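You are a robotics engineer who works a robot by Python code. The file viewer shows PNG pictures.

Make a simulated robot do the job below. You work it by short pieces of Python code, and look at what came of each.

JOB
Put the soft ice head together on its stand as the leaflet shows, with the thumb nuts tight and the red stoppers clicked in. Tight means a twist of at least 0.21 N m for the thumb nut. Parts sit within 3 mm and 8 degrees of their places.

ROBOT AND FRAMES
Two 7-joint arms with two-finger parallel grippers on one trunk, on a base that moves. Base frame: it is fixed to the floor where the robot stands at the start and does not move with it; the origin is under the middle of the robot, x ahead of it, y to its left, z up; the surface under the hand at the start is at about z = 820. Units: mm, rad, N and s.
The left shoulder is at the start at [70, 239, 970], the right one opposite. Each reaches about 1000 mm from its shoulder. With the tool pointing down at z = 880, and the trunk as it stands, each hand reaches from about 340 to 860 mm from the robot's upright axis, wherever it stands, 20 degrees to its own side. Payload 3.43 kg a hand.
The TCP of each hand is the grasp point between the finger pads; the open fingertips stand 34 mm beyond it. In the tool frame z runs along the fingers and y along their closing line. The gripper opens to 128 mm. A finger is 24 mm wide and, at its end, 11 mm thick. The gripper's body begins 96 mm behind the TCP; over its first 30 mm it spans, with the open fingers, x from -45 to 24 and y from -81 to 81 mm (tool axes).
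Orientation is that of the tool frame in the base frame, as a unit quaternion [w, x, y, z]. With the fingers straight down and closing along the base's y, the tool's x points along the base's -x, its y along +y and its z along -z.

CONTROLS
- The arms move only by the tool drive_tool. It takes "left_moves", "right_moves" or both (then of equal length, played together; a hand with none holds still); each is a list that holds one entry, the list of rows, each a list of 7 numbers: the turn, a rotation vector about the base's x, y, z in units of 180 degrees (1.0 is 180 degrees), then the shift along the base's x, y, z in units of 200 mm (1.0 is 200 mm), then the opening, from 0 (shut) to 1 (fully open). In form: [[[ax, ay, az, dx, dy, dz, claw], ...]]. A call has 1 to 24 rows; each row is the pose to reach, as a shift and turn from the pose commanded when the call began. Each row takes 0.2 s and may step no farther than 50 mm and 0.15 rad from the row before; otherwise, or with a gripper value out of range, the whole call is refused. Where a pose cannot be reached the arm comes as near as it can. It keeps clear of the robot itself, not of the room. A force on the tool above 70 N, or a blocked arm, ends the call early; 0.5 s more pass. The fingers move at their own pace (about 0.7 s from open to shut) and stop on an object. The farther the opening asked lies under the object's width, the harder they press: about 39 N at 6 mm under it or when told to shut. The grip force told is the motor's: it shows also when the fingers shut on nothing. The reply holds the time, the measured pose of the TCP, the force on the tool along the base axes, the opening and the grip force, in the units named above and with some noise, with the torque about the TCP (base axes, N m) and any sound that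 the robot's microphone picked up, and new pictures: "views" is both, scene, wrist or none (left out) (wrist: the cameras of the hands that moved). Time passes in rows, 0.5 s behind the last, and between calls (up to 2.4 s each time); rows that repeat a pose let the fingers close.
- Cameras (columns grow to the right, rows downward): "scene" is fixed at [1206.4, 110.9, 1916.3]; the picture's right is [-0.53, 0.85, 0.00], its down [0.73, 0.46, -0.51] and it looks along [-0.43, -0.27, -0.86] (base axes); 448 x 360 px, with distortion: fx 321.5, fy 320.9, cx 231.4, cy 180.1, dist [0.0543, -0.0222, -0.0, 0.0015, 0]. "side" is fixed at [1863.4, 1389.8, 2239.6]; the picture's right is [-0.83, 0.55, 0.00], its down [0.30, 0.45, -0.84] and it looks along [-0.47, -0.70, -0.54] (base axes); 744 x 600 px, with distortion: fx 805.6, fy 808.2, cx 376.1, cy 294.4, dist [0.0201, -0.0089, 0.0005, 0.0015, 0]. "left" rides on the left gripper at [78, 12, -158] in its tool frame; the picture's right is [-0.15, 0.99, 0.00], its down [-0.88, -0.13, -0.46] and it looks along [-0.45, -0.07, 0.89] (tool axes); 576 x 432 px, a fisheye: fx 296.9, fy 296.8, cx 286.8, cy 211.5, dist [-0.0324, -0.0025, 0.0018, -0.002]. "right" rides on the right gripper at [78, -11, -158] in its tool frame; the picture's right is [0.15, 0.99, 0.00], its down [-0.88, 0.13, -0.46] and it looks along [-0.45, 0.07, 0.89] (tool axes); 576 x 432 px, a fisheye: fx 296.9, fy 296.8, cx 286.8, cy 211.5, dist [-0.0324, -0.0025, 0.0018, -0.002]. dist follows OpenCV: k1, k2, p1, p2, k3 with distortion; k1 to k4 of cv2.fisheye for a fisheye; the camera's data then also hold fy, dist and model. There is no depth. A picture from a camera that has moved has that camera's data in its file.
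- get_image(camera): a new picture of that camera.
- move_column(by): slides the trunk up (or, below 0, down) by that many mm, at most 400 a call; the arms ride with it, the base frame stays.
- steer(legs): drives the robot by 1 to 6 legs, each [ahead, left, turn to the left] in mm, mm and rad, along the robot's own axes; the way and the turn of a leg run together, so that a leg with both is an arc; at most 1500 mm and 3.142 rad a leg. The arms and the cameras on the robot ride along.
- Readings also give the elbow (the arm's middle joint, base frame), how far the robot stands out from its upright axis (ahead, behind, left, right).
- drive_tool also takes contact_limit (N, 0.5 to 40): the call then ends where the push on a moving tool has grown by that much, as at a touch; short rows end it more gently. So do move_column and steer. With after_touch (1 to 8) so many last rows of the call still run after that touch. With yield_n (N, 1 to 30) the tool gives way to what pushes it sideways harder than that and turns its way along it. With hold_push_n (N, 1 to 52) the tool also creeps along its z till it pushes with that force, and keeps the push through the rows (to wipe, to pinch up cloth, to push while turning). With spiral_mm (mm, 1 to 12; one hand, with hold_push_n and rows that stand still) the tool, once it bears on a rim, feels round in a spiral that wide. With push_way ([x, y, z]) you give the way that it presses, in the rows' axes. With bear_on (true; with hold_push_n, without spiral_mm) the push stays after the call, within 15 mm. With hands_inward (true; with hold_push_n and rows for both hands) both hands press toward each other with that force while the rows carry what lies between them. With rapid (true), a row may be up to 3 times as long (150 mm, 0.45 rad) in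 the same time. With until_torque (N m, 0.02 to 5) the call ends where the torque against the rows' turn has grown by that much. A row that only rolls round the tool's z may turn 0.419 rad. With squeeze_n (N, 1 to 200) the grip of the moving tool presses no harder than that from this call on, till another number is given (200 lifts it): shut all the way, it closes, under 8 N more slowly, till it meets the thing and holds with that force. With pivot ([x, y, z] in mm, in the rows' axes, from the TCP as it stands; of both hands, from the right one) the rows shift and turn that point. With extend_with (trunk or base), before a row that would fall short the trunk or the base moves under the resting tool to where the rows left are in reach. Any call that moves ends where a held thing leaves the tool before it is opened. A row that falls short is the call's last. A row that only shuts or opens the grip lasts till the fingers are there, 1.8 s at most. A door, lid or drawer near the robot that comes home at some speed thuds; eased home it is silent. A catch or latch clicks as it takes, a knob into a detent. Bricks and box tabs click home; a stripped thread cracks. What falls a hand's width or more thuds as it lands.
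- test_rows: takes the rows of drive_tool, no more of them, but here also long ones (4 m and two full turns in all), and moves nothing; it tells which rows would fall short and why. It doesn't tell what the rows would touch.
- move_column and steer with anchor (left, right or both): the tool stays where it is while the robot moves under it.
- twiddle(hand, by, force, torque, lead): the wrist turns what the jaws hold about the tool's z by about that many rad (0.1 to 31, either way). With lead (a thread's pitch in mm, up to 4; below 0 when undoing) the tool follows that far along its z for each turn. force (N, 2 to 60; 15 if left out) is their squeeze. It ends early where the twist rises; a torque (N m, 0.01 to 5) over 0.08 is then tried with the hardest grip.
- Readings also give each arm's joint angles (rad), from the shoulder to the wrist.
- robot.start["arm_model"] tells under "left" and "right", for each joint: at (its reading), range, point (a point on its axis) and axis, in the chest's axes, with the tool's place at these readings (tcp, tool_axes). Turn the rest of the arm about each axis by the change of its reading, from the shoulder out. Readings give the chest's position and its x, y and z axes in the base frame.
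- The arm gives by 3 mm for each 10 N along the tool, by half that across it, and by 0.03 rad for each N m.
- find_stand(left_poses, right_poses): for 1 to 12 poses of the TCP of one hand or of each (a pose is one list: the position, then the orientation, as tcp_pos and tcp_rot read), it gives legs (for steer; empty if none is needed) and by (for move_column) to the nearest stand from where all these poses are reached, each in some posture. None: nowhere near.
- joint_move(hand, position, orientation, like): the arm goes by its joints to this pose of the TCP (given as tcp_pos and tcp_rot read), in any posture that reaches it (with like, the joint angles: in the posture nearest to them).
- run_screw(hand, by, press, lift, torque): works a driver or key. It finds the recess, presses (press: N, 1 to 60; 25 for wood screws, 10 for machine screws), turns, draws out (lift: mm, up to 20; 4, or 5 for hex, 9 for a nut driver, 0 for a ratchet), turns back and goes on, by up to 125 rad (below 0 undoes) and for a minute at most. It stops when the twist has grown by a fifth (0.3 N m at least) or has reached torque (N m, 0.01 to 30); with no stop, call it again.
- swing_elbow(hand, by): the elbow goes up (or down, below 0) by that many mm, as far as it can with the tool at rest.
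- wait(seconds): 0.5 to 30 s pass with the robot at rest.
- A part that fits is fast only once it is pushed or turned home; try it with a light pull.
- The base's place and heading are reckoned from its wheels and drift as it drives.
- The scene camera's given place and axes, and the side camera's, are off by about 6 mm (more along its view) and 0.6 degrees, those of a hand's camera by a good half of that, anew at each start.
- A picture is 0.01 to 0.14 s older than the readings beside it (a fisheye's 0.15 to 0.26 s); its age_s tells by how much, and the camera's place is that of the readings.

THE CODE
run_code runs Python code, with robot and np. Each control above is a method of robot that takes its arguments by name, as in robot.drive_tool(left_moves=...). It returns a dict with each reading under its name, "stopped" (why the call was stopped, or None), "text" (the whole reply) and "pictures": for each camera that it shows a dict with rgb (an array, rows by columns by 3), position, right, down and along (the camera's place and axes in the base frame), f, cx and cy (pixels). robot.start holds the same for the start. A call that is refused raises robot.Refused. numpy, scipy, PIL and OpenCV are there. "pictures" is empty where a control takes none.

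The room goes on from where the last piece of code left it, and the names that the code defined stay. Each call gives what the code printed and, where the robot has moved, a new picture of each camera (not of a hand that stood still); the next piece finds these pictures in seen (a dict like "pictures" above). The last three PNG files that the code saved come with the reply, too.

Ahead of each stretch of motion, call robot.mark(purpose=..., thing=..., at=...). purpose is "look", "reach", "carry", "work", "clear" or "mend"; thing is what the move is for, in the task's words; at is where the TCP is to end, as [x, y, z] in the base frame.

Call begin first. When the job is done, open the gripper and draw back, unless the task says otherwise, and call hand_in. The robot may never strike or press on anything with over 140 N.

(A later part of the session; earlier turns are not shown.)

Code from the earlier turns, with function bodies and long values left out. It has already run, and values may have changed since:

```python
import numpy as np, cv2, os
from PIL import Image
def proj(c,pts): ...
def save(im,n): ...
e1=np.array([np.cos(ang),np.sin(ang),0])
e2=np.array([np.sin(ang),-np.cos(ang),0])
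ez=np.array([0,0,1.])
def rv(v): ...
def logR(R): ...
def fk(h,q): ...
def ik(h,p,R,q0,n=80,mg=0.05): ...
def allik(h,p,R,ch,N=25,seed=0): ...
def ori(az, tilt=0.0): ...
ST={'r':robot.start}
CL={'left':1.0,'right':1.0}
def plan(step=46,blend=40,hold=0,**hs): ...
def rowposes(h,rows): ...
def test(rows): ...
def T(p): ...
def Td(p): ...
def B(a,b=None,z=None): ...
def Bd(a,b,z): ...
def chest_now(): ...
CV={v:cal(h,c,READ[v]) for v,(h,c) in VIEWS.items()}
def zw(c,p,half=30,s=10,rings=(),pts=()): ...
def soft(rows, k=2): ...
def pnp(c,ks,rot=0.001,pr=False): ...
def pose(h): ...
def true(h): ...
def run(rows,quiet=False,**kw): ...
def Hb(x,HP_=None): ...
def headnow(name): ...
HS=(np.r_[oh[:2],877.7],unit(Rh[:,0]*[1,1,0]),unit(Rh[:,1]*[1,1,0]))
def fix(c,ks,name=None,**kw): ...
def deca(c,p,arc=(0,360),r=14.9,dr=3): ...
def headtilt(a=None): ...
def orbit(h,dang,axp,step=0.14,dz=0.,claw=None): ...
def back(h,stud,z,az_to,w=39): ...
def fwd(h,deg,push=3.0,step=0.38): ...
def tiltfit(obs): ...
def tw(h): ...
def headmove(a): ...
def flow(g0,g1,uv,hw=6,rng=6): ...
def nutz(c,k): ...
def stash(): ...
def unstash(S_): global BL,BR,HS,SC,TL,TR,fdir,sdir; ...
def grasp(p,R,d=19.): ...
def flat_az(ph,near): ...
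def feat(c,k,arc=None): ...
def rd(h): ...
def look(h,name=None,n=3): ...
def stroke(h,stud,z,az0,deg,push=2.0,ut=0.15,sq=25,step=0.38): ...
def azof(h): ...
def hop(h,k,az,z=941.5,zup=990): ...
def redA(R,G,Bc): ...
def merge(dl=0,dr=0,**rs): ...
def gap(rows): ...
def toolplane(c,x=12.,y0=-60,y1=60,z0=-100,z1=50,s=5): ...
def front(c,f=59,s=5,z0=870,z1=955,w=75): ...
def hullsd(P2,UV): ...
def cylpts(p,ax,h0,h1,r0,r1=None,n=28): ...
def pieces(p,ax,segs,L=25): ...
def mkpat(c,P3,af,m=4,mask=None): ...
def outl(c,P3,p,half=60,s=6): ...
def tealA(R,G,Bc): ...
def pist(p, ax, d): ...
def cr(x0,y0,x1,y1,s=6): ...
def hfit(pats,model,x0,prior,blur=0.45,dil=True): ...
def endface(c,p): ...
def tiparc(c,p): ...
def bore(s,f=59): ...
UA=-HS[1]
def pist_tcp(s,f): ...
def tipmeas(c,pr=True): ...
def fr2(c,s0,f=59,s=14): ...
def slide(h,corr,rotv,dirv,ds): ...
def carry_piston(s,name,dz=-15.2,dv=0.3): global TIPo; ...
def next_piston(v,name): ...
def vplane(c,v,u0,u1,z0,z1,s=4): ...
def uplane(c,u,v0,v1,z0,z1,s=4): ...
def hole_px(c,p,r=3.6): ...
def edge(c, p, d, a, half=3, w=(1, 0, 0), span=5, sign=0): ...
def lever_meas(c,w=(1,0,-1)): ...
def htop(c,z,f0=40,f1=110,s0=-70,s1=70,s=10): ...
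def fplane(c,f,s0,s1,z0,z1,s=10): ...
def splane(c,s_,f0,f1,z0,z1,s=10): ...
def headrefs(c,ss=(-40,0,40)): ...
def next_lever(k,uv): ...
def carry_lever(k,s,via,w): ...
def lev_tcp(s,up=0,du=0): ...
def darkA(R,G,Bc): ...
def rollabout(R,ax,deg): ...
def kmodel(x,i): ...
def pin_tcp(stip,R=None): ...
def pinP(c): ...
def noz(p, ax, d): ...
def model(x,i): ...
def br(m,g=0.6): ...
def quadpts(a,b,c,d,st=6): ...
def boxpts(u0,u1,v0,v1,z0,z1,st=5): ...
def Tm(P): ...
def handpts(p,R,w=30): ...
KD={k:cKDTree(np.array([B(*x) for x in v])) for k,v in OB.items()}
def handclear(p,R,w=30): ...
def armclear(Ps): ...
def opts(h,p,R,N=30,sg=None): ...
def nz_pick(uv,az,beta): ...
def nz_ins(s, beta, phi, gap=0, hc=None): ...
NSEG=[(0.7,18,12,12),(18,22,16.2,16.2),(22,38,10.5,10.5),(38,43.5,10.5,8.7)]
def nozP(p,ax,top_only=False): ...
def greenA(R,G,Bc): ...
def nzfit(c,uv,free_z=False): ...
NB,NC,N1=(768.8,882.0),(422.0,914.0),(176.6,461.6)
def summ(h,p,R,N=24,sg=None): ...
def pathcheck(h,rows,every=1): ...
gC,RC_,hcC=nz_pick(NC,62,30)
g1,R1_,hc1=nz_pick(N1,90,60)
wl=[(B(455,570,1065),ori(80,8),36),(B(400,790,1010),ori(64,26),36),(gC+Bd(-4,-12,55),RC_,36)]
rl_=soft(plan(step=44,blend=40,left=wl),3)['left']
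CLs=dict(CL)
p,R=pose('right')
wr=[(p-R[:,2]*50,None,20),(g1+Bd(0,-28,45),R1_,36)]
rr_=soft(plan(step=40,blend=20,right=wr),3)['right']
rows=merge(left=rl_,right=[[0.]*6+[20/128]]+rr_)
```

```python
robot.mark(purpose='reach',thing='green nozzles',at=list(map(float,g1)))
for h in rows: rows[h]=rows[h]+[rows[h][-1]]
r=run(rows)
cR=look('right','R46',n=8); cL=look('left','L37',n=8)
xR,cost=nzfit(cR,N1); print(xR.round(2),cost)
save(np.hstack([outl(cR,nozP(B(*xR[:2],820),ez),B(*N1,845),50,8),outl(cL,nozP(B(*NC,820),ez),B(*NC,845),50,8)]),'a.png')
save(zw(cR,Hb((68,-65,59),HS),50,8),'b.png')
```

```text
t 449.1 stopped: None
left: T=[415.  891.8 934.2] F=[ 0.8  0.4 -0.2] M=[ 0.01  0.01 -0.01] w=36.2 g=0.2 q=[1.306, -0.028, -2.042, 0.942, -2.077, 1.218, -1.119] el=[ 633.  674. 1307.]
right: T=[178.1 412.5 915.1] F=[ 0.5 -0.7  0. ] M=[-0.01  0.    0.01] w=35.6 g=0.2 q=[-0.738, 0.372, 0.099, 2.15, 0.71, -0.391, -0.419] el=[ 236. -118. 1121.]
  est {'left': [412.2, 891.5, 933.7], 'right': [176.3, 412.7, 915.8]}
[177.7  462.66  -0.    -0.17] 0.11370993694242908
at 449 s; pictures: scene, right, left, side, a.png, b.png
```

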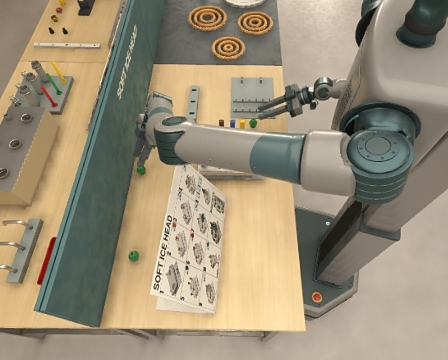

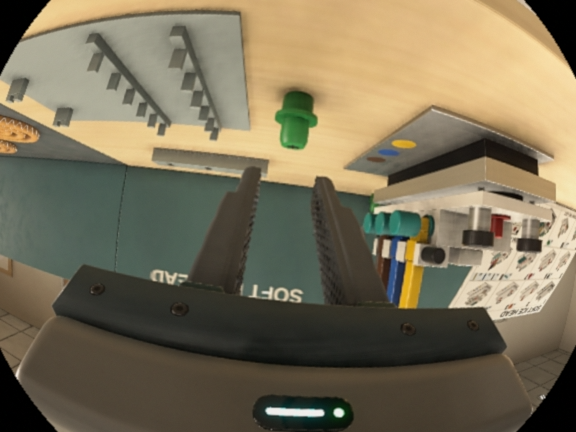

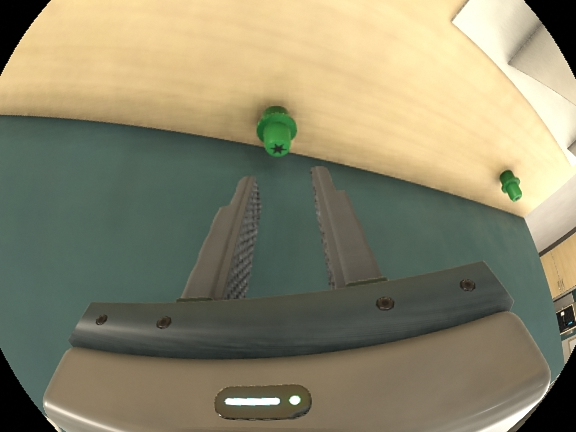

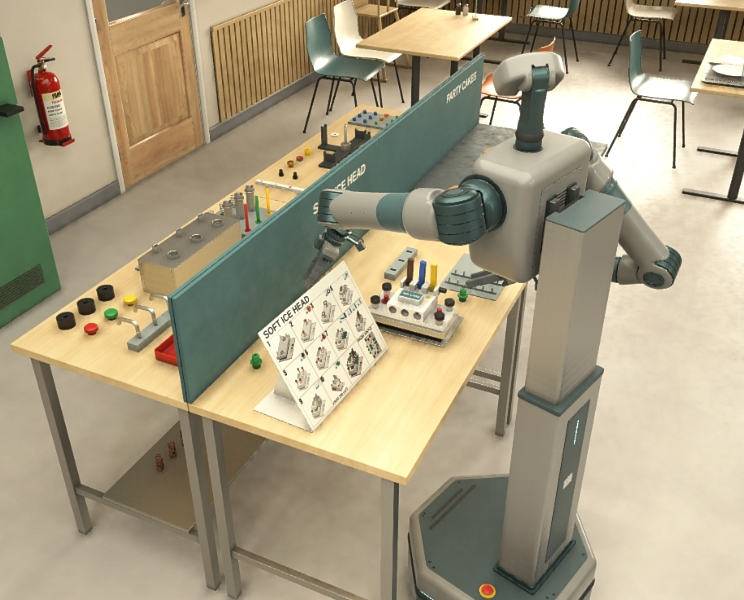

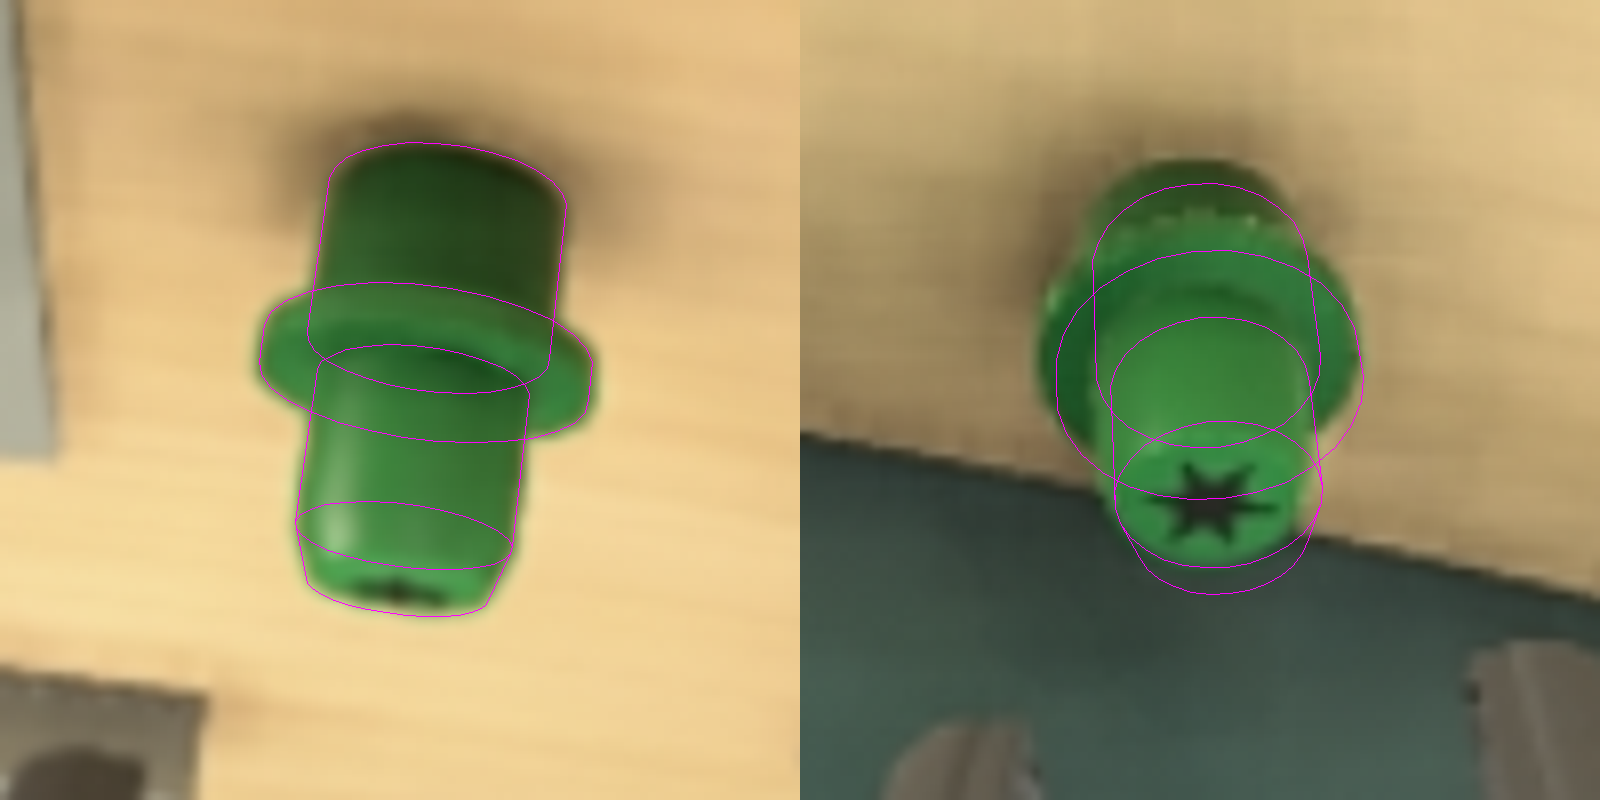

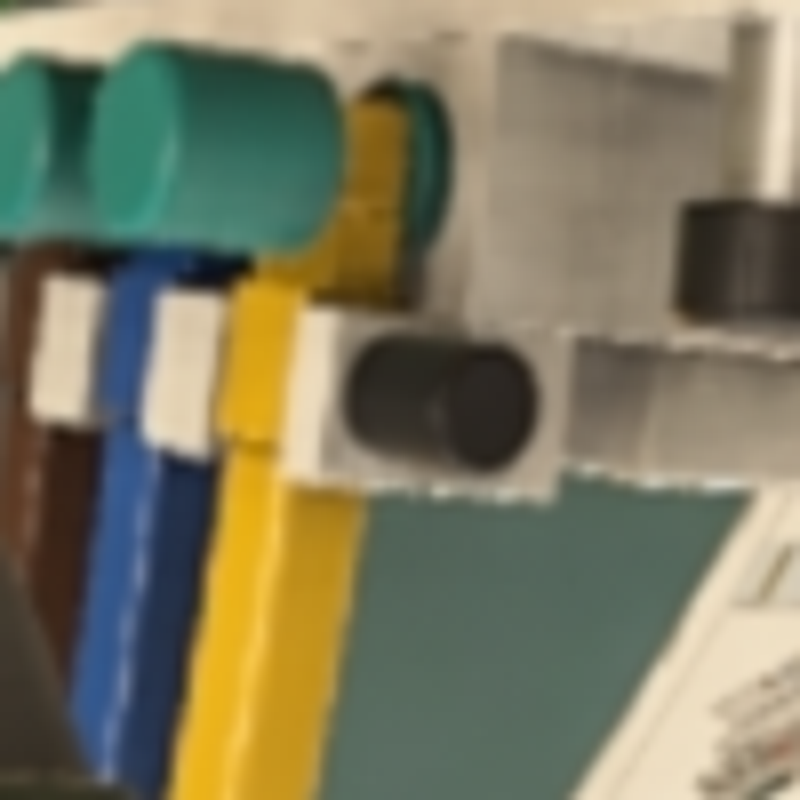

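```python
def greenA(R,G,Bc): 
    q=(G-np.maximum(R,Bc))/(G+1e-6); bg=np.where(R>Bc*1.25,-0.16,0.10); return np.clip((q-bg)/(0.52-bg),0,1)
def nzfit(c,uv,z=0,pz=1e-3):
    P0=nozP(B(*uv,820+z),ez)
    mk=lambda UV:np.min([hullsd(proj(c,P),UV) for P in P0[1:]],0)<hullsd(proj(c,P0[0]),UV)
    pats=[mkpat(c,P0,greenA,m=4,mask=mk)]
    return hfit(pats,lambda x,i:nozP(B(x[0],x[1],820+x[2]),ez),[*uv,z],[5,5,pz])
xL,cost=nzfit(cL,(419,911)); xL,cost=nzfit(cL,xL[:2]); print('C',xL.round(2),cost)
xR,cost=nzfit(cR,N1); print('1',xR.round(2),cost)
print('C free',nzfit(cL,xL[:2],pz=3)); print('1 free',nzfit(cR,xR[:2],pz=3))
print('partition foot',[round(955+edge(cL,B(u,955,820),e2,e1,half=12,w=(1,0,0),span=8),1) for u in (330,380,470,520)])
xB,cost=nzfit(cL,NB); print('B',xB.round(1),cost)
c2=pnp(cR,['yellow','blue','brown'],rot=0.001,pr=True); print(nzfit(c2,N1))
save(np.hstack([outl(cR,nozP(B(*xR[:2],820),ez),B(*N1,845),40,8),outl(cL,nozP(B(*xL[:2],820),ez),B(*NC,845),40,8)]),'a.png')
```

```text
C [419.37 910.61   0.     0.47] 0.10416274671490473
1 [177.69 462.61  -0.    -0.28] 0.1626192771782311
C free (array([419.14, 910.04,   0.68,   0.4 ]), np.float64(0.10407751951130162))
1 free (array([178.24, 471.08,  -3.16,   0.37]), np.float64(0.18676629065845812))
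partition foot [950.9, 951.2, 951.7, 951.9]
B [763.4 880.7  -0.   -0.2] 0.23471460633809466
   yellow [294.96 512.13 825.75] 10.5 0.63
   blue [294.85 552.13 825.63] 12.4 0.29
   brown [294.61 592.32 825.45] 12.4 0.29
pnp shift [-0.85  1.87 -0.25] rot [-0. -0.  0.] res 0.12 tool [174.61 414.49 915.53]
(array([176.8 , 463.8 ,  -0.  ,  -0.33]), np.float64(0.19619386356093446))
at 449 s; pictures: a.png
```

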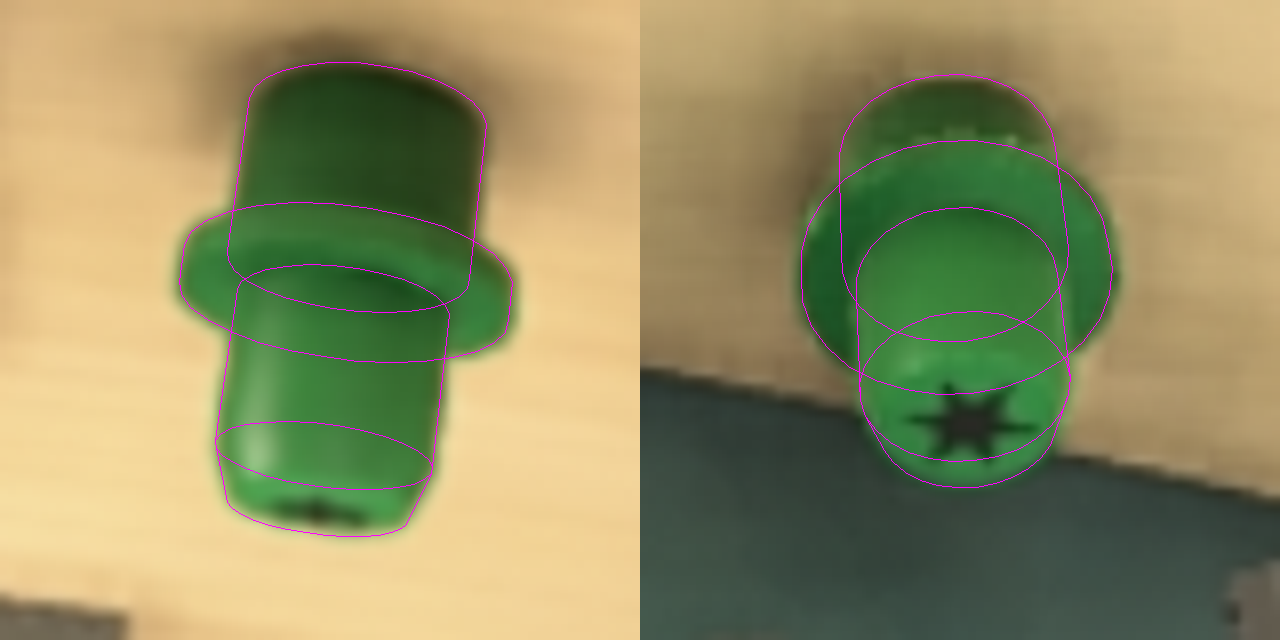

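```python
gC,RC_,hcC=nz_pick(xL[:2],62,30); g1,R1_,hc1=nz_pick((177.3,462.2),90,60)
dL=true('left')-cL['tool'][0]; dR=true('right')-cR['tool'][0]; print(Td(dL),Td(dR))
rows=soft(plan(step=24,blend=12,left=[(gC+dL+Bd(0,-2,25),RC_,32),(gC+dL,RC_,32)],right=[(g1+dR+Bd(0,-4,20),R1_,34),(g1+dR,R1_,34)]),3)
for h in rows: rows[h]=rows[h]+[rows[h][-1][:6]+[0.]]
robot.mark(purpose='reach',thing='green nozzles',at=list(map(float,g1)))
r=run(rows,squeeze_n=200)
cR=look('right','R47',n=8); cL=look('left','L38',n=8); print(T(cR['tool'][0]),T(g1),T(cL['tool'][0]),T(gC))
save(np.hstack([outl(cR,nozP(B(177.3,462.2,820),ez),B(*N1,845),45,8),outl(cL,nozP(B(*xL[:2],820),ez),B(*xL[:2],845),45,8)]),'a.png')
```

```text
[-0.07 -0.01  0.1 ] [0.37 0.08 0.08]
t 451.3 stopped: None
left: T=[416.4 901.6 878.4] F=[ 0.4 -0.1 -0.2] M=[ 0.03  0.03 -0.03] w=20.2 g=39.1 q=[1.19, -0.103, -2.053, 0.691, -2.08, 1.108, -1.22] el=[ 607.  645. 1263.]
right: T=[178.  442.1 870.3] F=[0.8 0.6 0.4] M=[-0.02  0.02  0.01] w=20.2 g=38.7 q=[-0.634, 0.346, 0.031, 2.005, 0.707, -0.34, -0.463] el=[ 242.  -80. 1088.]
  est {'left': [413.6, 900.4, 878.7], 'right': [177.1, 441.6, 871.0]}
[176.43 441.68 871.1 ] [177.3  441.42 870.99] [413.99 901.31 878.53] [413.73 900.02 879.04]
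at 451 s; pictures: scene, right, left, side, a.png
```

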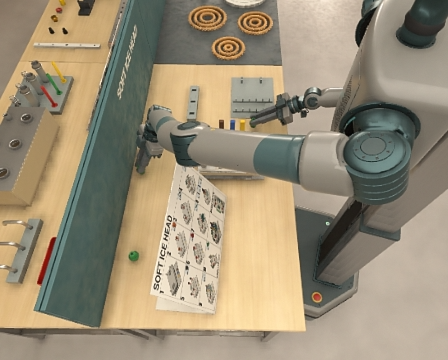

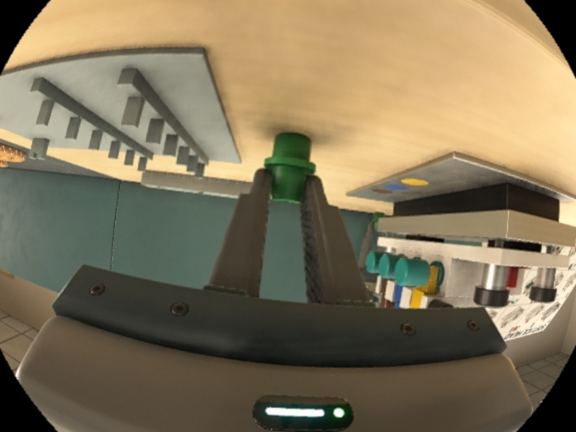

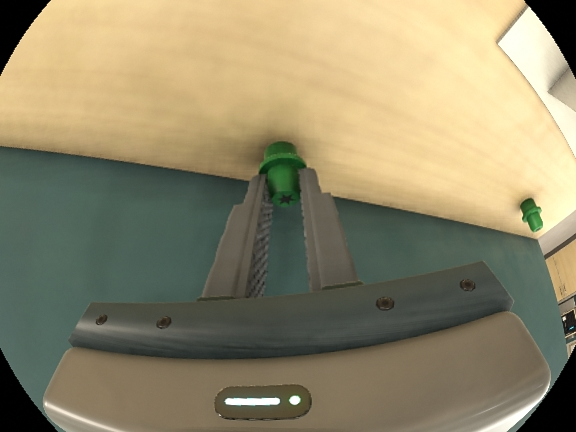

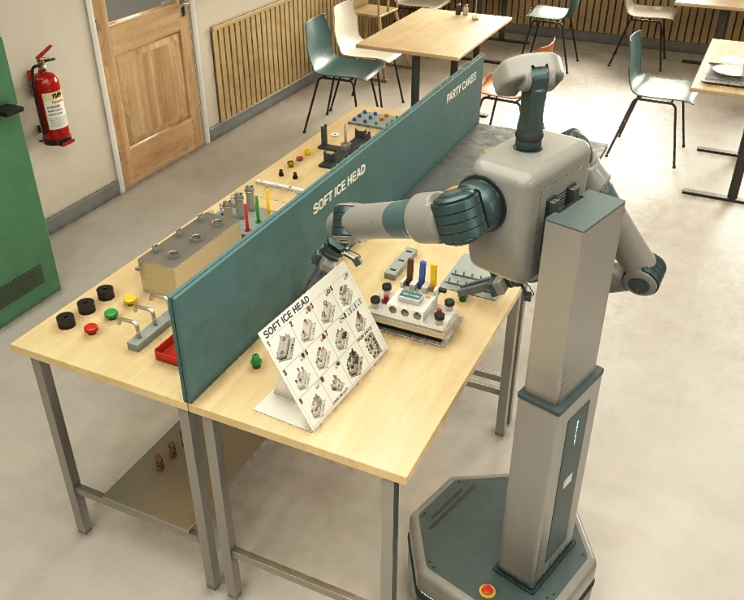

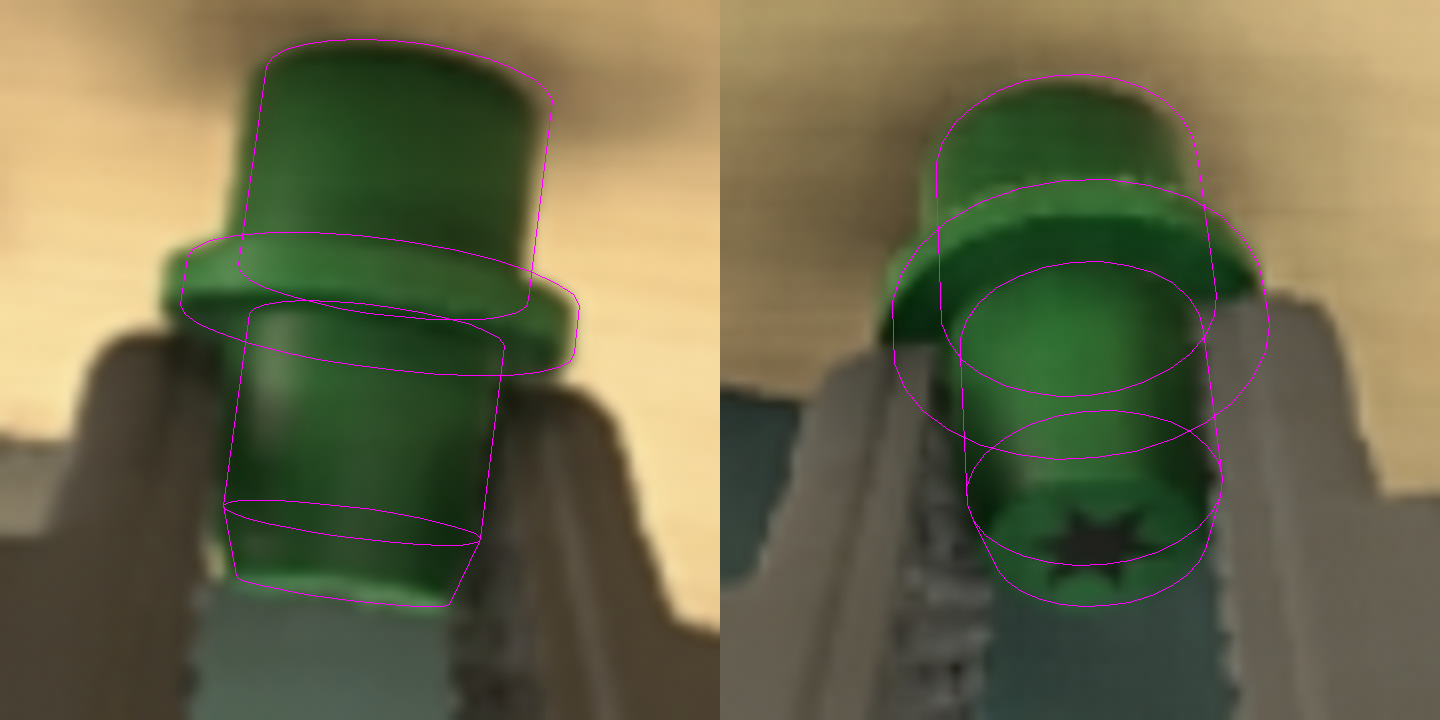

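```python
NO={}
def setNO(h,c,uv):
    pt,Rt=c['tool']; o=Rt.T@(B(*uv,820)-pt); o[1]=0.; NO[h]=(o,Rt.T@ez); print(h,o.round(2),NO[h][1].round(3))
setNO('right',cR,(177.3,462.2)); setNO('left',cL,xL[:2])
def ins_pose(h,s,beta,phi,gap):   # gap: plug end to the rear face; -18 is home
    R=nz_ins(s,beta,phi)[1]; o,a=NO[h]; R=rv(np.cross(R@a,UA))@R
    return bore(s,-59-gap)-R@o,R
def midR(R0,R1,t): return rv(t*logR(R1@R0.T))@R0
gI,RN=ins_pose('right',40,60,60,12); p,R=pose('right'); print(T(gI))
wr=[(p+Bd(0,-8,70),None),(B(340,395,985),midR(R,RN,0.5)),(B(505,460,965),RN),(gI+Bd(2,-18,14),RN),(gI,RN)]
rr_=soft(plan(step=42,blend=35,right=wr),3)['right']; pathcheck('right',rr_)
p,R=pose('left')
wl=[(p+Bd(-5,-14,60),None),(B(402,795,1020),ori(66,27)),(B(445,660,1080),ori(80,20))]
rl_=soft(plan(step=30,blend=35,left=wl),3)['left']; pathcheck('left',rl_,2)
rows=merge(left=rl_,right=rr_); print(gap(rows)); test(rows)
```

```text
right [34.01  0.   43.3 ] [-0.87 -0.   -0.5 ]
left [19.96  0.   56.06] [-0.5  -0.   -0.87]
[510.34 575.71 918.43]
0 [177. 439. 893.] {'leaf': 347, 'part': 480, 'head': 93, 'tab': 45} arm 222 [ 243.  -87. 1093.] [-0.6  0.3  0.1  2.1  0.7 -0.4 -0.4] 
1 [182. 434. 932.] {'leaf': 350, 'part': 485, 'head': 90, 'tab': 84} arm 238 [ 258.  -97. 1097.] [-0.7  0.3  0.1  2.2  0.6 -0.5 -0.4] 
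2 [205. 427. 949.] {'leaf': 334, 'part': 492, 'head': 74, 'tab': 97} arm 237 [ 292. -102. 1096.] [-0.7  0.2  0.1  2.3  0.5 -0.6 -0.4] 
3 [229. 421. 955.] {'leaf': 317, 'part': 497, 'head': 62, 'tab': 101} arm 233 [ 326. -104. 1097.] [-0.7  0.2  0.1  2.4  0.4 -0.6 -0.5] 
4 [254. 415. 962.] {'leaf': 301, 'part': 502, 'head': 45, 'tab': 106} arm 232 [ 360. -106. 1100.] [-0.8  0.1  0.   2.4  0.2 -0.7 -0.6] 
5 [278. 410. 968.] {'leaf': 287, 'part': 507, 'head': 34, 'tab': 110} arm 235 [ 396. -109. 1108.] [-0.8  0.  -0.   2.4  0.1 -0.7 -0.7] 
6 [302. 404. 975.] {'leaf': 275, 'part': 513, 'head': 29, 'tab': 116} arm 242 [ 432. -111. 1120.] [-0.8 -0.1 -0.1  2.5 -0.1 -0.7 -0.8] 
7 [326. 399. 981.] {'leaf': 264, 'part': 517, 'head': 27, 'tab': 121} arm 248 [ 471. -112. 1137.] [-0.9 -0.1 -0.2  2.5 -0.2 -0.6 -0.9] MISS
8 [351. 400. 983.] {'leaf': 249, 'part': 515, 'head': 28, 'tab': 123} arm 246 [ 508. -106. 1153.] [-0.9 -0.2 -0.2  2.4 -0.4 -0.6 -0.9] 
9 [375. 409. 981.] {'leaf': 228, 'part': 506, 'head': 23, 'tab': 121} arm 235 [ 544.  -92. 1167.] [-0.9 -0.3 -0.3  2.4 -0.5 -0.5 -1. ] 
10 [400. 418. 978.] {'leaf': 208, 'part': 496, 'head': 23, 'tab': 119} arm 225 [ 556.  -84. 1170.] [-0.9 -0.3 -0.4  2.3 -0.8 -0.5 -0.9] 
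11 [424. 428. 975.] {'leaf': 188, 'part': 486, 'head': 15, 'tab': 117} arm 219 [ 556.  -79. 1164.] [-0.9 -0.3 -0.5  2.3 -1.1 -0.5 -0.8] 
12 [449. 438. 972.] {'leaf': 170, 'part': 476, 'head': 13, 'tab': 116} arm 217 [ 558.  -70. 1158.] [-0.9 -0.4 -0.5  2.2 -1.4 -0.6 -0.7] 
13 [473. 447. 969.] {'leaf': 153, 'part': 466, 'head': 13, 'tab': 112} arm 220 [ 556.  -59. 1148.] [-0.8 -0.4 -0.6  2.1 -1.6 -0.7 -0.6] 
14 [498. 463. 964.] {'leaf': 132, 'part': 450, 'head': 30, 'tab': 106} arm 223 [ 553.  -40. 1132.] [-0.8 -0.4 -0.6  2.  -1.7 -0.8 -0.6] 
15 [508. 499. 952.] {'leaf': 93, 'part': 414, 'head': 33, 'tab': 92} arm 205 [ 542.   -1. 1102.] [-0.6 -0.4 -0.7  1.9 -1.7 -0.9 -0.6] 
16 [511. 537. 939.] {'leaf': 55, 'part': 376, 'head': 36, 'tab': 79} arm 186 [ 531.   39. 1078.] [-0.5 -0.4 -0.7  1.8 -1.6 -0.9 -0.6] 
17 [512. 565. 927.] {'leaf': 28, 'part': 349, 'head': 37, 'tab': 67} arm 172 [ 522.   70. 1064.] [-0.4 -0.4 -0.7  1.7 -1.6 -0.9 -0.6] 
18 [511. 571. 922.] {'leaf': 23, 'part': 342, 'head': 36, 'tab': 61} arm 168 [ 520.   77. 1061.] [-0.4 -0.4 -0.7  1.7 -1.5 -0.9 -0.6] 
19 [510. 574. 919.] {'leaf': 22, 'part': 339, 'head': 35, 'tab': 59} arm 165 [ 519.   81. 1060.] [-0.4 -0.4 -0.7  1.7 -1.5 -0.9 -0.6] 
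20 [510. 576. 918.] {'leaf': 21, 'part': 337, 'head': 35, 'tab': 58} arm 164 [ 518.   82. 1060.] [-0.4 -0.4 -0.7  1.7 -1.5 -0.9 -0.6] 
0 [413. 897. 894.] {'leaf': 115, 'part': 23, 'head': 82, 'tab': 38} arm 52 [ 610.  649. 1273.] [ 1.2 -0.1 -2.   0.7 -2.1  1.1 -1.2] 
2 [408. 875. 947.] {'leaf': 96, 'part': 45, 'head': 108, 'tab': 91} arm 91 [ 634.  676. 1317.] [ 1.3 -0.  -2.   1.  -2.1  1.2 -1.1] 
4 [405. 834. 986.] {'leaf': 71, 'part': 88, 'head': 94, 'tab': 130} arm 122 [ 654.  692. 1350.] [ 1.4  0.  -2.   1.3 -2.1  1.3 -1. ] 
6 [ 406.  788. 1021.] {'leaf': 58, 'part': 134, 'head': 98, 'tab': 165} arm 152 [ 670.  702. 1377.] [ 1.5  0.1 -2.   1.5 -2.   1.4 -0.9] 
8 [ 420.  738. 1045.] {'leaf': 68, 'part': 186, 'head': 106, 'tab': 189} arm 174 [ 693.  710. 1397.] [ 1.5  0.1 -2.   1.7 -2.   1.4 -0.9] 
10 [ 436.  688. 1068.] {'leaf': 58, 'part': 239, 'head': 109, 'tab': 211} arm 202 [ 711.  714. 1412.] [ 1.5  0.2 -2.   1.9 -2.   1.5 -0.8] 
12 [ 444.  664. 1078.] {'leaf': 53, 'part': 265, 'head': 110, 'tab': 222} arm 216 [ 717.  715. 1419.] [ 1.6  0.2 -2.   2.  -2.   1.5 -0.8] 
14 [ 445.  660. 1080.] {'leaf': 53, 'part': 268, 'head': 110, 'tab': 223} arm 219 [ 718.  716. 1420.] [ 1.6  0.2 -1.9  2.  -2.   1.5 -0.8] 
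[515, 510, 492, 468, 445, 422, 400, 378, 350, 317, 286, 261, 249, 242, 234, 215, 198, 192, 192, 193, 193]
21 rows; every row is in reach
at 451 s; pictures: scene, side
```

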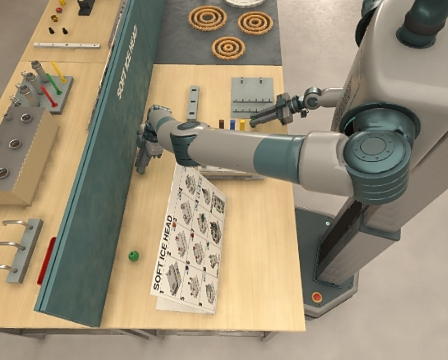

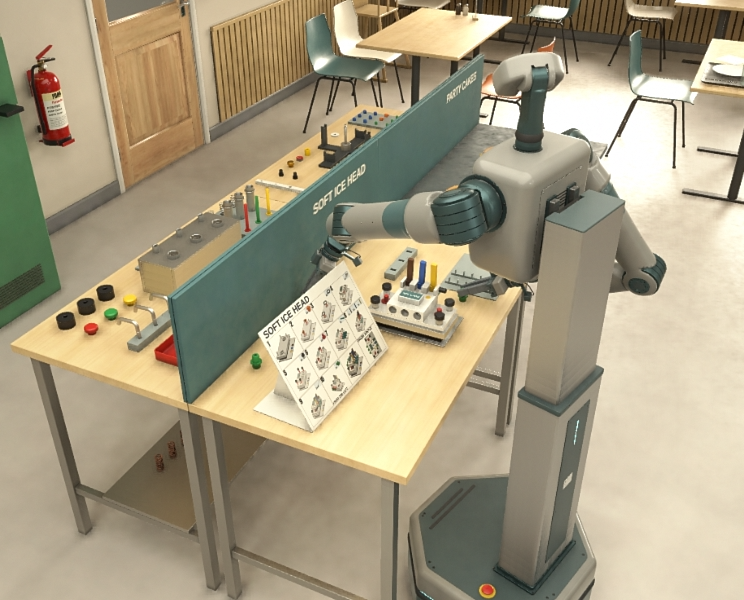

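```python
p,R=pose('right'); R85=ins_pose('right',40,60,88,12)[1]; R72=ins_pose('right',40,60,72,12)[1]
wr=[(p+Bd(0,-6,70),None),(B(290,425,990),R85),(B(490,462,990),R72),(gI+Bd(3,-22,20),RN),(gI,RN)]
rr_=soft(plan(step=44,blend=35,right=wr),3)['right']; pathcheck('right',rr_)
rows=merge(left=rl_,right=rr_+[rr_[-1]]); print(gap(rows)); test(rows)
def nzclear(h,rows):
    o,a=NO[h]; out=[]
    for p,R,w in rowposes(h,rows):
        P=np.vstack(nozP(p+R@o,R@a)); out.append(int(min(min(t.query(P)[0].min() for t in KD.values()),P[:,2].min()-820)))
    return out
print(nzclear('right',rr_)); print(nzclear('left',rl_))
```

```text
0 [177. 440. 895.] {'leaf': 347, 'part': 479, 'head': 93, 'tab': 47} arm 222 [ 244.  -87. 1093.] [-0.6  0.3  0.1  2.1  0.7 -0.4 -0.4] 
1 [180. 436. 937.] {'leaf': 352, 'part': 483, 'head': 92, 'tab': 88} arm 238 [ 262.  -95. 1095.] [-0.7  0.3  0.1  2.2  0.6 -0.5 -0.4] 
2 [189. 434. 946.] {'leaf': 346, 'part': 485, 'head': 85, 'tab': 95} arm 231 [ 295.  -95. 1091.] [-0.7  0.2  0.1  2.3  0.5 -0.5 -0.5] 
3 [199. 434. 950.] {'leaf': 340, 'part': 485, 'head': 79, 'tab': 97} arm 222 [ 327.  -94. 1089.] [-0.7  0.1  0.1  2.3  0.4 -0.5 -0.5] 
4 [208. 433. 955.] {'leaf': 332, 'part': 486, 'head': 73, 'tab': 100} arm 214 [ 358.  -93. 1089.] [-0.7  0.1  0.1  2.3  0.2 -0.5 -0.6] 
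5 [217. 432. 959.] {'leaf': 320, 'part': 487, 'head': 68, 'tab': 103} arm 208 [ 387.  -91. 1092.] [-0.7  0.   0.1  2.3  0.1 -0.5 -0.7] 
6 [227. 431. 963.] {'leaf': 310, 'part': 488, 'head': 63, 'tab': 107} arm 202 [ 416.  -88. 1097.] [-0.7 -0.1  0.1  2.3 -0.  -0.4 -0.8] 
7 [236. 430. 967.] {'leaf': 300, 'part': 489, 'head': 60, 'tab': 107} arm 198 [ 444.  -84. 1103.] [-0.8 -0.1  0.   2.3 -0.1 -0.3 -0.8] 
8 [246. 429. 971.] {'leaf': 292, 'part': 490, 'head': 57, 'tab': 102} arm 195 [ 472.  -79. 1110.] [-0.8 -0.2  0.   2.3 -0.2 -0.2 -0.9] 
9 [255. 428. 975.] {'leaf': 285, 'part': 490, 'head': 52, 'tab': 98} arm 192 [ 498.  -72. 1118.] [-0.8 -0.3  0.   2.2 -0.3 -0.1 -1. ] 
10 [264. 427. 979.] {'leaf': 279, 'part': 491, 'head': 47, 'tab': 95} arm 189 [ 524.  -62. 1127.] [-0.8 -0.3  0.   2.2 -0.4  0.  -1.1] 
11 [274. 427. 983.] {'leaf': 275, 'part': 492, 'head': 43, 'tab': 93} arm 187 [ 537.  -58. 1132.] [-0.8 -0.4  0.   2.2 -0.2  0.1 -1.4] 
12 [283. 426. 987.] {'leaf': 272, 'part': 493, 'head': 39, 'tab': 92} arm 182 [ 534.  -61. 1133.] [-0.8 -0.3  0.   2.1  0.   0.2 -1.8] 
13 [316. 430. 990.] {'leaf': 257, 'part': 488, 'head': 22, 'tab': 93} arm 177 [ 543.  -64. 1141.] [-0.8 -0.4 -0.1  2.1  0.2  0.3 -2.1] 
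14 [359. 438. 990.] {'leaf': 233, 'part': 479, 'head': 24, 'tab': 97} arm 176 [ 548.  -68. 1149.] [-0.9 -0.4 -0.2  2.1  0.5  0.3 -2.5] 
15 [401. 446. 990.] {'leaf': 199, 'part': 470, 'head': 22, 'tab': 102} arm 183 [ 549.  -69. 1150.] [-0.9 -0.3 -0.3  2.1  0.8  0.4 -2.9] 
16 [443. 453. 990.] {'leaf': 169, 'part': 462, 'head': 27, 'tab': 106} arm 197 [ 554.  -67. 1153.] [-0.9 -0.4 -0.4  2.   0.8  0.5 -3. ] MISS
17 [483. 468. 986.] {'leaf': 140, 'part': 447, 'head': 34, 'tab': 108} arm 208 [ 554.  -60. 1147.] [-0.8 -0.4 -0.5  1.9  0.8  0.6 -3. ] MISS
18 [500. 502. 968.] {'leaf': 99, 'part': 412, 'head': 28, 'tab': 97} arm 188 [ 546.  -32. 1122.] [-0.7 -0.4 -0.5  1.8  0.8  0.6 -3. ] MISS
19 [509. 538. 947.] {'leaf': 58, 'part': 375, 'head': 34, 'tab': 83} arm 163 [ 536.    3. 1096.] [-0.6 -0.4 -0.5  1.7  0.9  0.6 -3. ] MISS
20 [512. 565. 929.] {'leaf': 29, 'part': 348, 'head': 37, 'tab': 68} arm 145 [ 526.   36. 1077.] [-0.5 -0.4 -0.5  1.5  0.9  0.7 -3. ] MISS
21 [511. 571. 922.] {'leaf': 23, 'part': 342, 'head': 36, 'tab': 62} arm 141 [ 524.   46. 1072.] [-0.5 -0.4 -0.5  1.5  0.9  0.7 -3. ] MISS
22 [511. 574. 920.] {'leaf': 22, 'part': 339, 'head': 36, 'tab': 59} arm 139 [ 522.   51. 1070.] [-0.5 -0.4 -0.5  1.5  0.9  0.7 -3. ] MISS
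23 [510. 576. 918.] {'leaf': 21, 'part': 337, 'head': 35, 'tab': 58} arm 138 [ 522.   53. 1069.] [-0.5 -0.4 -0.5  1.5  0.9  0.7 -3. ] MISS
[514, 509, 492, 470, 447, 425, 403, 382, 362, 343, 324, 309, 301, 279, 254, 236, 225, 217, 201, 191, 191, 192, 193, 193, 193]
25 rows; every row is in reach
[24, 66, 74, 78, 83, 84, 80, 77, 71, 65, 60, 56, 53, 39, 28, 31, 26, 30, 21, 11, 14, 13, 12, 12]
[16, 39, 54, 74, 96, 118, 117, 100, 87, 79, 66, 63, 62, 63, 63]
at 451 s; pictures: scene, side
```

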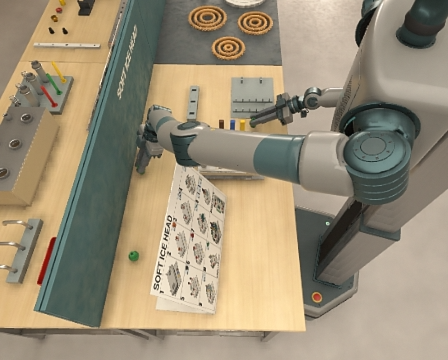

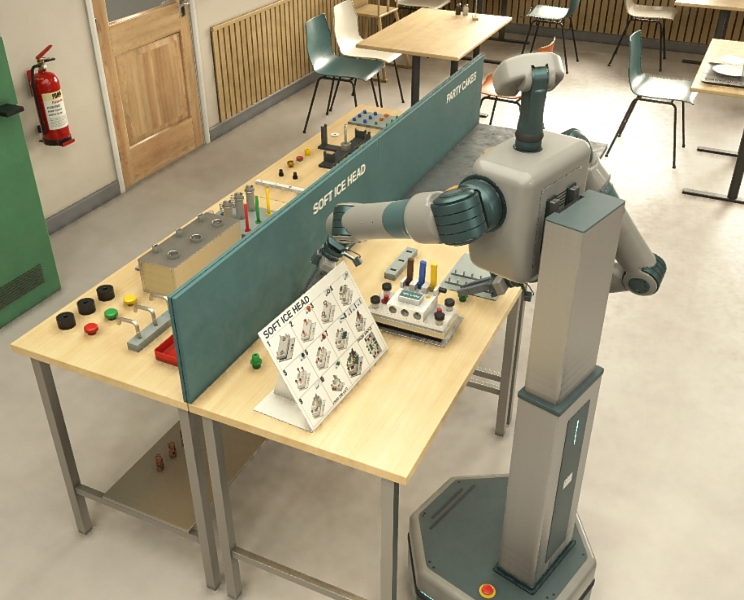

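```python
p,R=pose('right'); Ra=midR(R,ins_pose('right',40,60,76,12)[1],0.8); Rb=ins_pose('right',40,60,68,12)[1]
wr=[(p+Bd(0,-6,65),None),(B(280,424,988),Ra),(B(495,458,992),Rb),(gI+Bd(7,-24,20),RN),(gI,RN)]
rr_=soft(plan(step=46,blend=35,right=wr),3)['right']; pathcheck('right',rr_,2)
rows=merge(left=rl_,right=rr_+[rr_[-1]]); print(gap(rows)); test(rows); print(nzclear('right',rr_))
```

```text
0 [177. 439. 896.] {'leaf': 347, 'part': 480, 'head': 93, 'tab': 48} arm 223 [ 244.  -87. 1093.] [-0.7  0.3  0.1  2.1  0.7 -0.4 -0.4] 
2 [194. 434. 944.] {'leaf': 342, 'part': 485, 'head': 81, 'tab': 92} arm 229 [ 297.  -95. 1090.] [-0.7  0.2  0.1  2.3  0.5 -0.6 -0.5] 
4 [216. 431. 956.] {'leaf': 327, 'part': 487, 'head': 67, 'tab': 100} arm 217 [ 355.  -92. 1089.] [-0.7  0.1  0.1  2.3  0.2 -0.6 -0.6] 
6 [239. 429. 967.] {'leaf': 310, 'part': 489, 'head': 58, 'tab': 109} arm 209 [ 411.  -90. 1097.] [-0.7 -0.   0.   2.4 -0.1 -0.5 -0.8] 
8 [261. 426. 979.] {'leaf': 297, 'part': 490, 'head': 46, 'tab': 119} arm 207 [ 467.  -85. 1113.] [-0.8 -0.2 -0.   2.3 -0.3 -0.4 -0.9] 
10 [305. 428. 988.] {'leaf': 274, 'part': 487, 'head': 20, 'tab': 121} arm 201 [ 544.  -68. 1146.] [-0.9 -0.4 -0.1  2.3 -0.6 -0.2 -1.1] 
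12 [396. 442. 990.] {'leaf': 203, 'part': 472, 'head': 26, 'tab': 124} arm 197 [ 554.  -73. 1158.] [-0.9 -0.4 -0.4  2.2 -1.6 -0.4 -0.4] 
14 [484. 461. 989.] {'leaf': 147, 'part': 452, 'head': 39, 'tab': 117} arm 222 [ 556.  -54. 1143.] [-0.8 -0.4 -0.6  2.  -1.9 -0.6 -0.4] 
16 [513. 535. 948.] {'leaf': 59, 'part': 378, 'head': 38, 'tab': 85} arm 191 [ 532.   35. 1081.] [-0.5 -0.4 -0.7  1.8 -1.6 -0.9 -0.6] 
18 [512. 571. 922.] {'leaf': 23, 'part': 342, 'head': 37, 'tab': 62} arm 169 [ 520.   77. 1062.] [-0.4 -0.4 -0.7  1.7 -1.5 -0.9 -0.6] 
20 [510. 576. 918.] {'leaf': 21, 'part': 337, 'head': 35, 'tab': 58} arm 164 [ 518.   82. 1060.] [-0.4 -0.4 -0.7  1.7 -1.5 -0.9 -0.6] 
[514, 508, 490, 468, 445, 422, 400, 378, 356, 335, 301, 265, 243, 229, 222, 205, 194, 192, 192, 193, 193, 193]
22 rows; every row is in reach
[25, 65, 72, 77, 83, 78, 74, 67, 60, 54, 36, 20, 29, 26, 33, 24, 15, 16, 14, 13, 12]
at 451 s; pictures: scene, side
```

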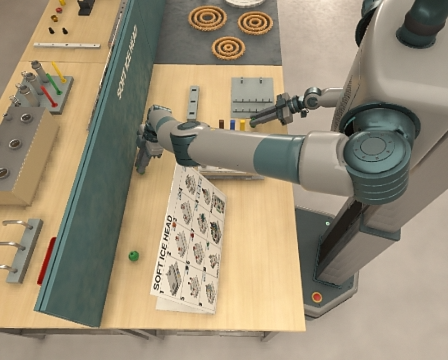

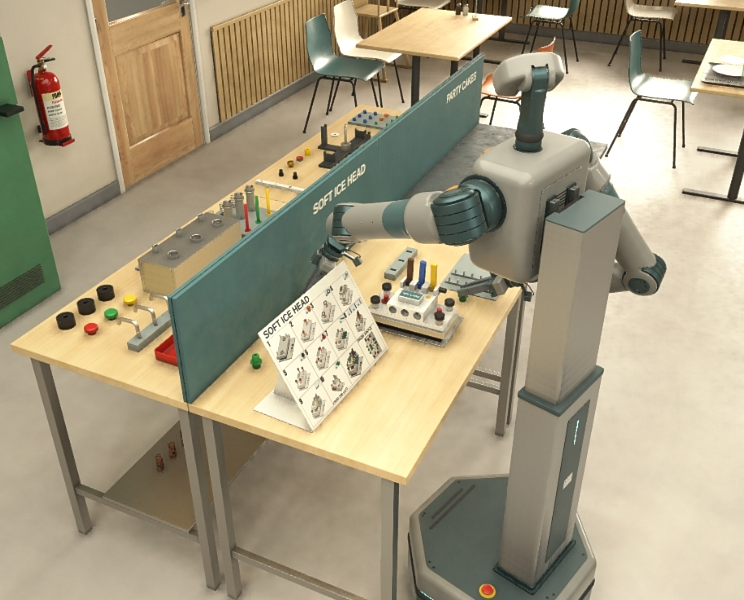

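```python
E=np.array([B(526,571,822)+(B(519,720,1085)-B(526,571,822))*t for t in np.linspace(0,1,25)])
E2=np.array([B(526,571,822)+(B(949,598,822)-B(526,571,822))*t for t in np.linspace(0,1,25)])
E3=np.array([B(519,720,1085)+(B(940,748,1085)-B(519,720,1085))*t for t in np.linspace(0,1,25)])
ims=[]
for c in (CV['R45'],CV['L28'],CV['L20']):
    m=np.array(Image.fromarray(c['rgb'][:320,256:]).resize((640,640),Image.BICUBIC))
    for p_ in (proj(c,np.vstack([E,E2,E3]))-[256,0]+.5)*2: cv2.circle(m,(int(p_[0]),int(p_[1])),1,(255,0,255),-1)
    ims.append(m)
save(np.hstack(ims),'a.png')
```

```text
at 451 s; pictures: a.png
```

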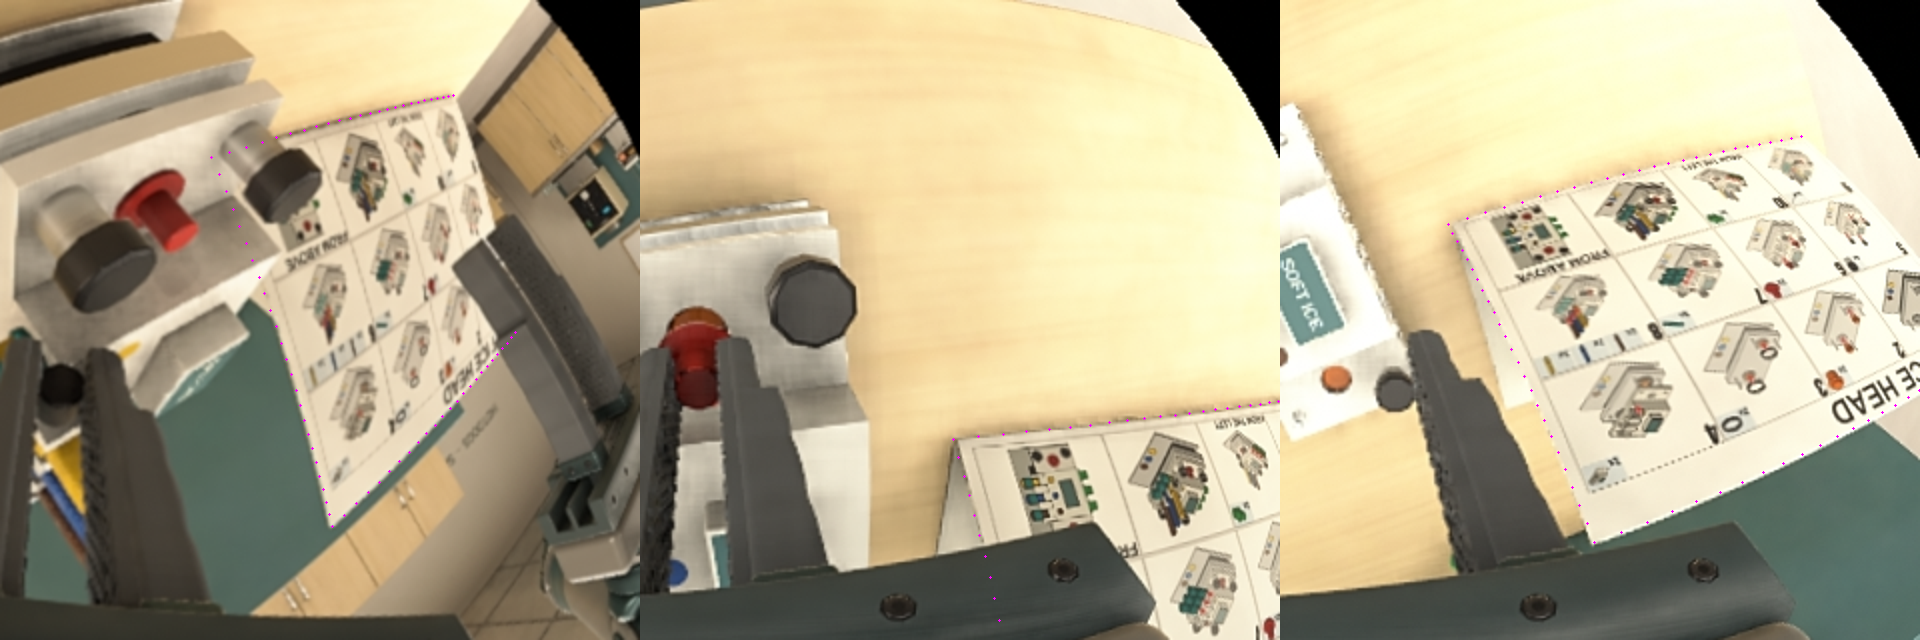

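```python
p,R=pose('right')
wr=[(p+Bd(0,-6,65),None),(B(280,417,991),Ra),(B(495,455,994),Rb),(gI+Bd(7,-24,20),RN),(gI,RN)]
rr_=soft(plan(step=45,blend=35,right=wr),3)['right']
rows=merge(left=rl_,right=rr_+[rr_[-1]]); print(len(rows['right']),nzclear('right',rr_))
t=robot.test_rows(left_moves=[rows['left'][:24]],right_moves=[rows['right'][:24]])['text']; print(t); assert 'every row is in reach' in t
robot.mark(purpose='carry',thing='first green nozzle',at=list(map(float,ins_pose('right',40,60,60,-18)[0])))
r=run(rows)
cR=look('right','R48',n=8); cL=look('left','L39',n=8)
def nzP(h,c): pt,Rt=c['tool']; o,a=NO[h]; return nozP(pt+Rt@o,Rt@a)
BR=[cylpts(bore(s_,-59),UA,0,0.01,12.7) for s_ in (-40,0,40)]
save(np.hstack([outl(cR,nzP('right',cR)+BR,bore(30,-70),60,7),outl(cL,nzP('right',cR)+BR,bore(30,-70),60,7)]),'a.png')
```

```text
23 [24, 64, 71, 77, 83, 81, 78, 71, 65, 60, 53, 31, 26, 33, 31, 38, 22, 16, 16, 14, 13, 12]
every row is in reach
t 458.5 stopped: None
left: T=[ 446.9  659.6 1082.2] F=[-0.2  0.3 -0.4] M=[-0.01  0.02  0.02] w=20.2 g=39.0 q=[1.578, 0.19, -1.957, 2.016, -1.997, 1.463, -0.777] el=[ 718.  717. 1427.]
right: T=[511.7 577.5 916.5] F=[ 0.4 -0.1  0.4] M=[-0.   -0.01  0.01] w=20.2 g=39.1 q=[-0.136, -0.108, -1.009, 1.667, -1.264, -1.372, -0.501] el=[ 407.  143. 1014.]
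  est {'left': [444.6, 659.7, 1080.5], 'right': [509.8, 576.7, 917.6]}
at 458 s; pictures: scene, right, left, side, a.png
```

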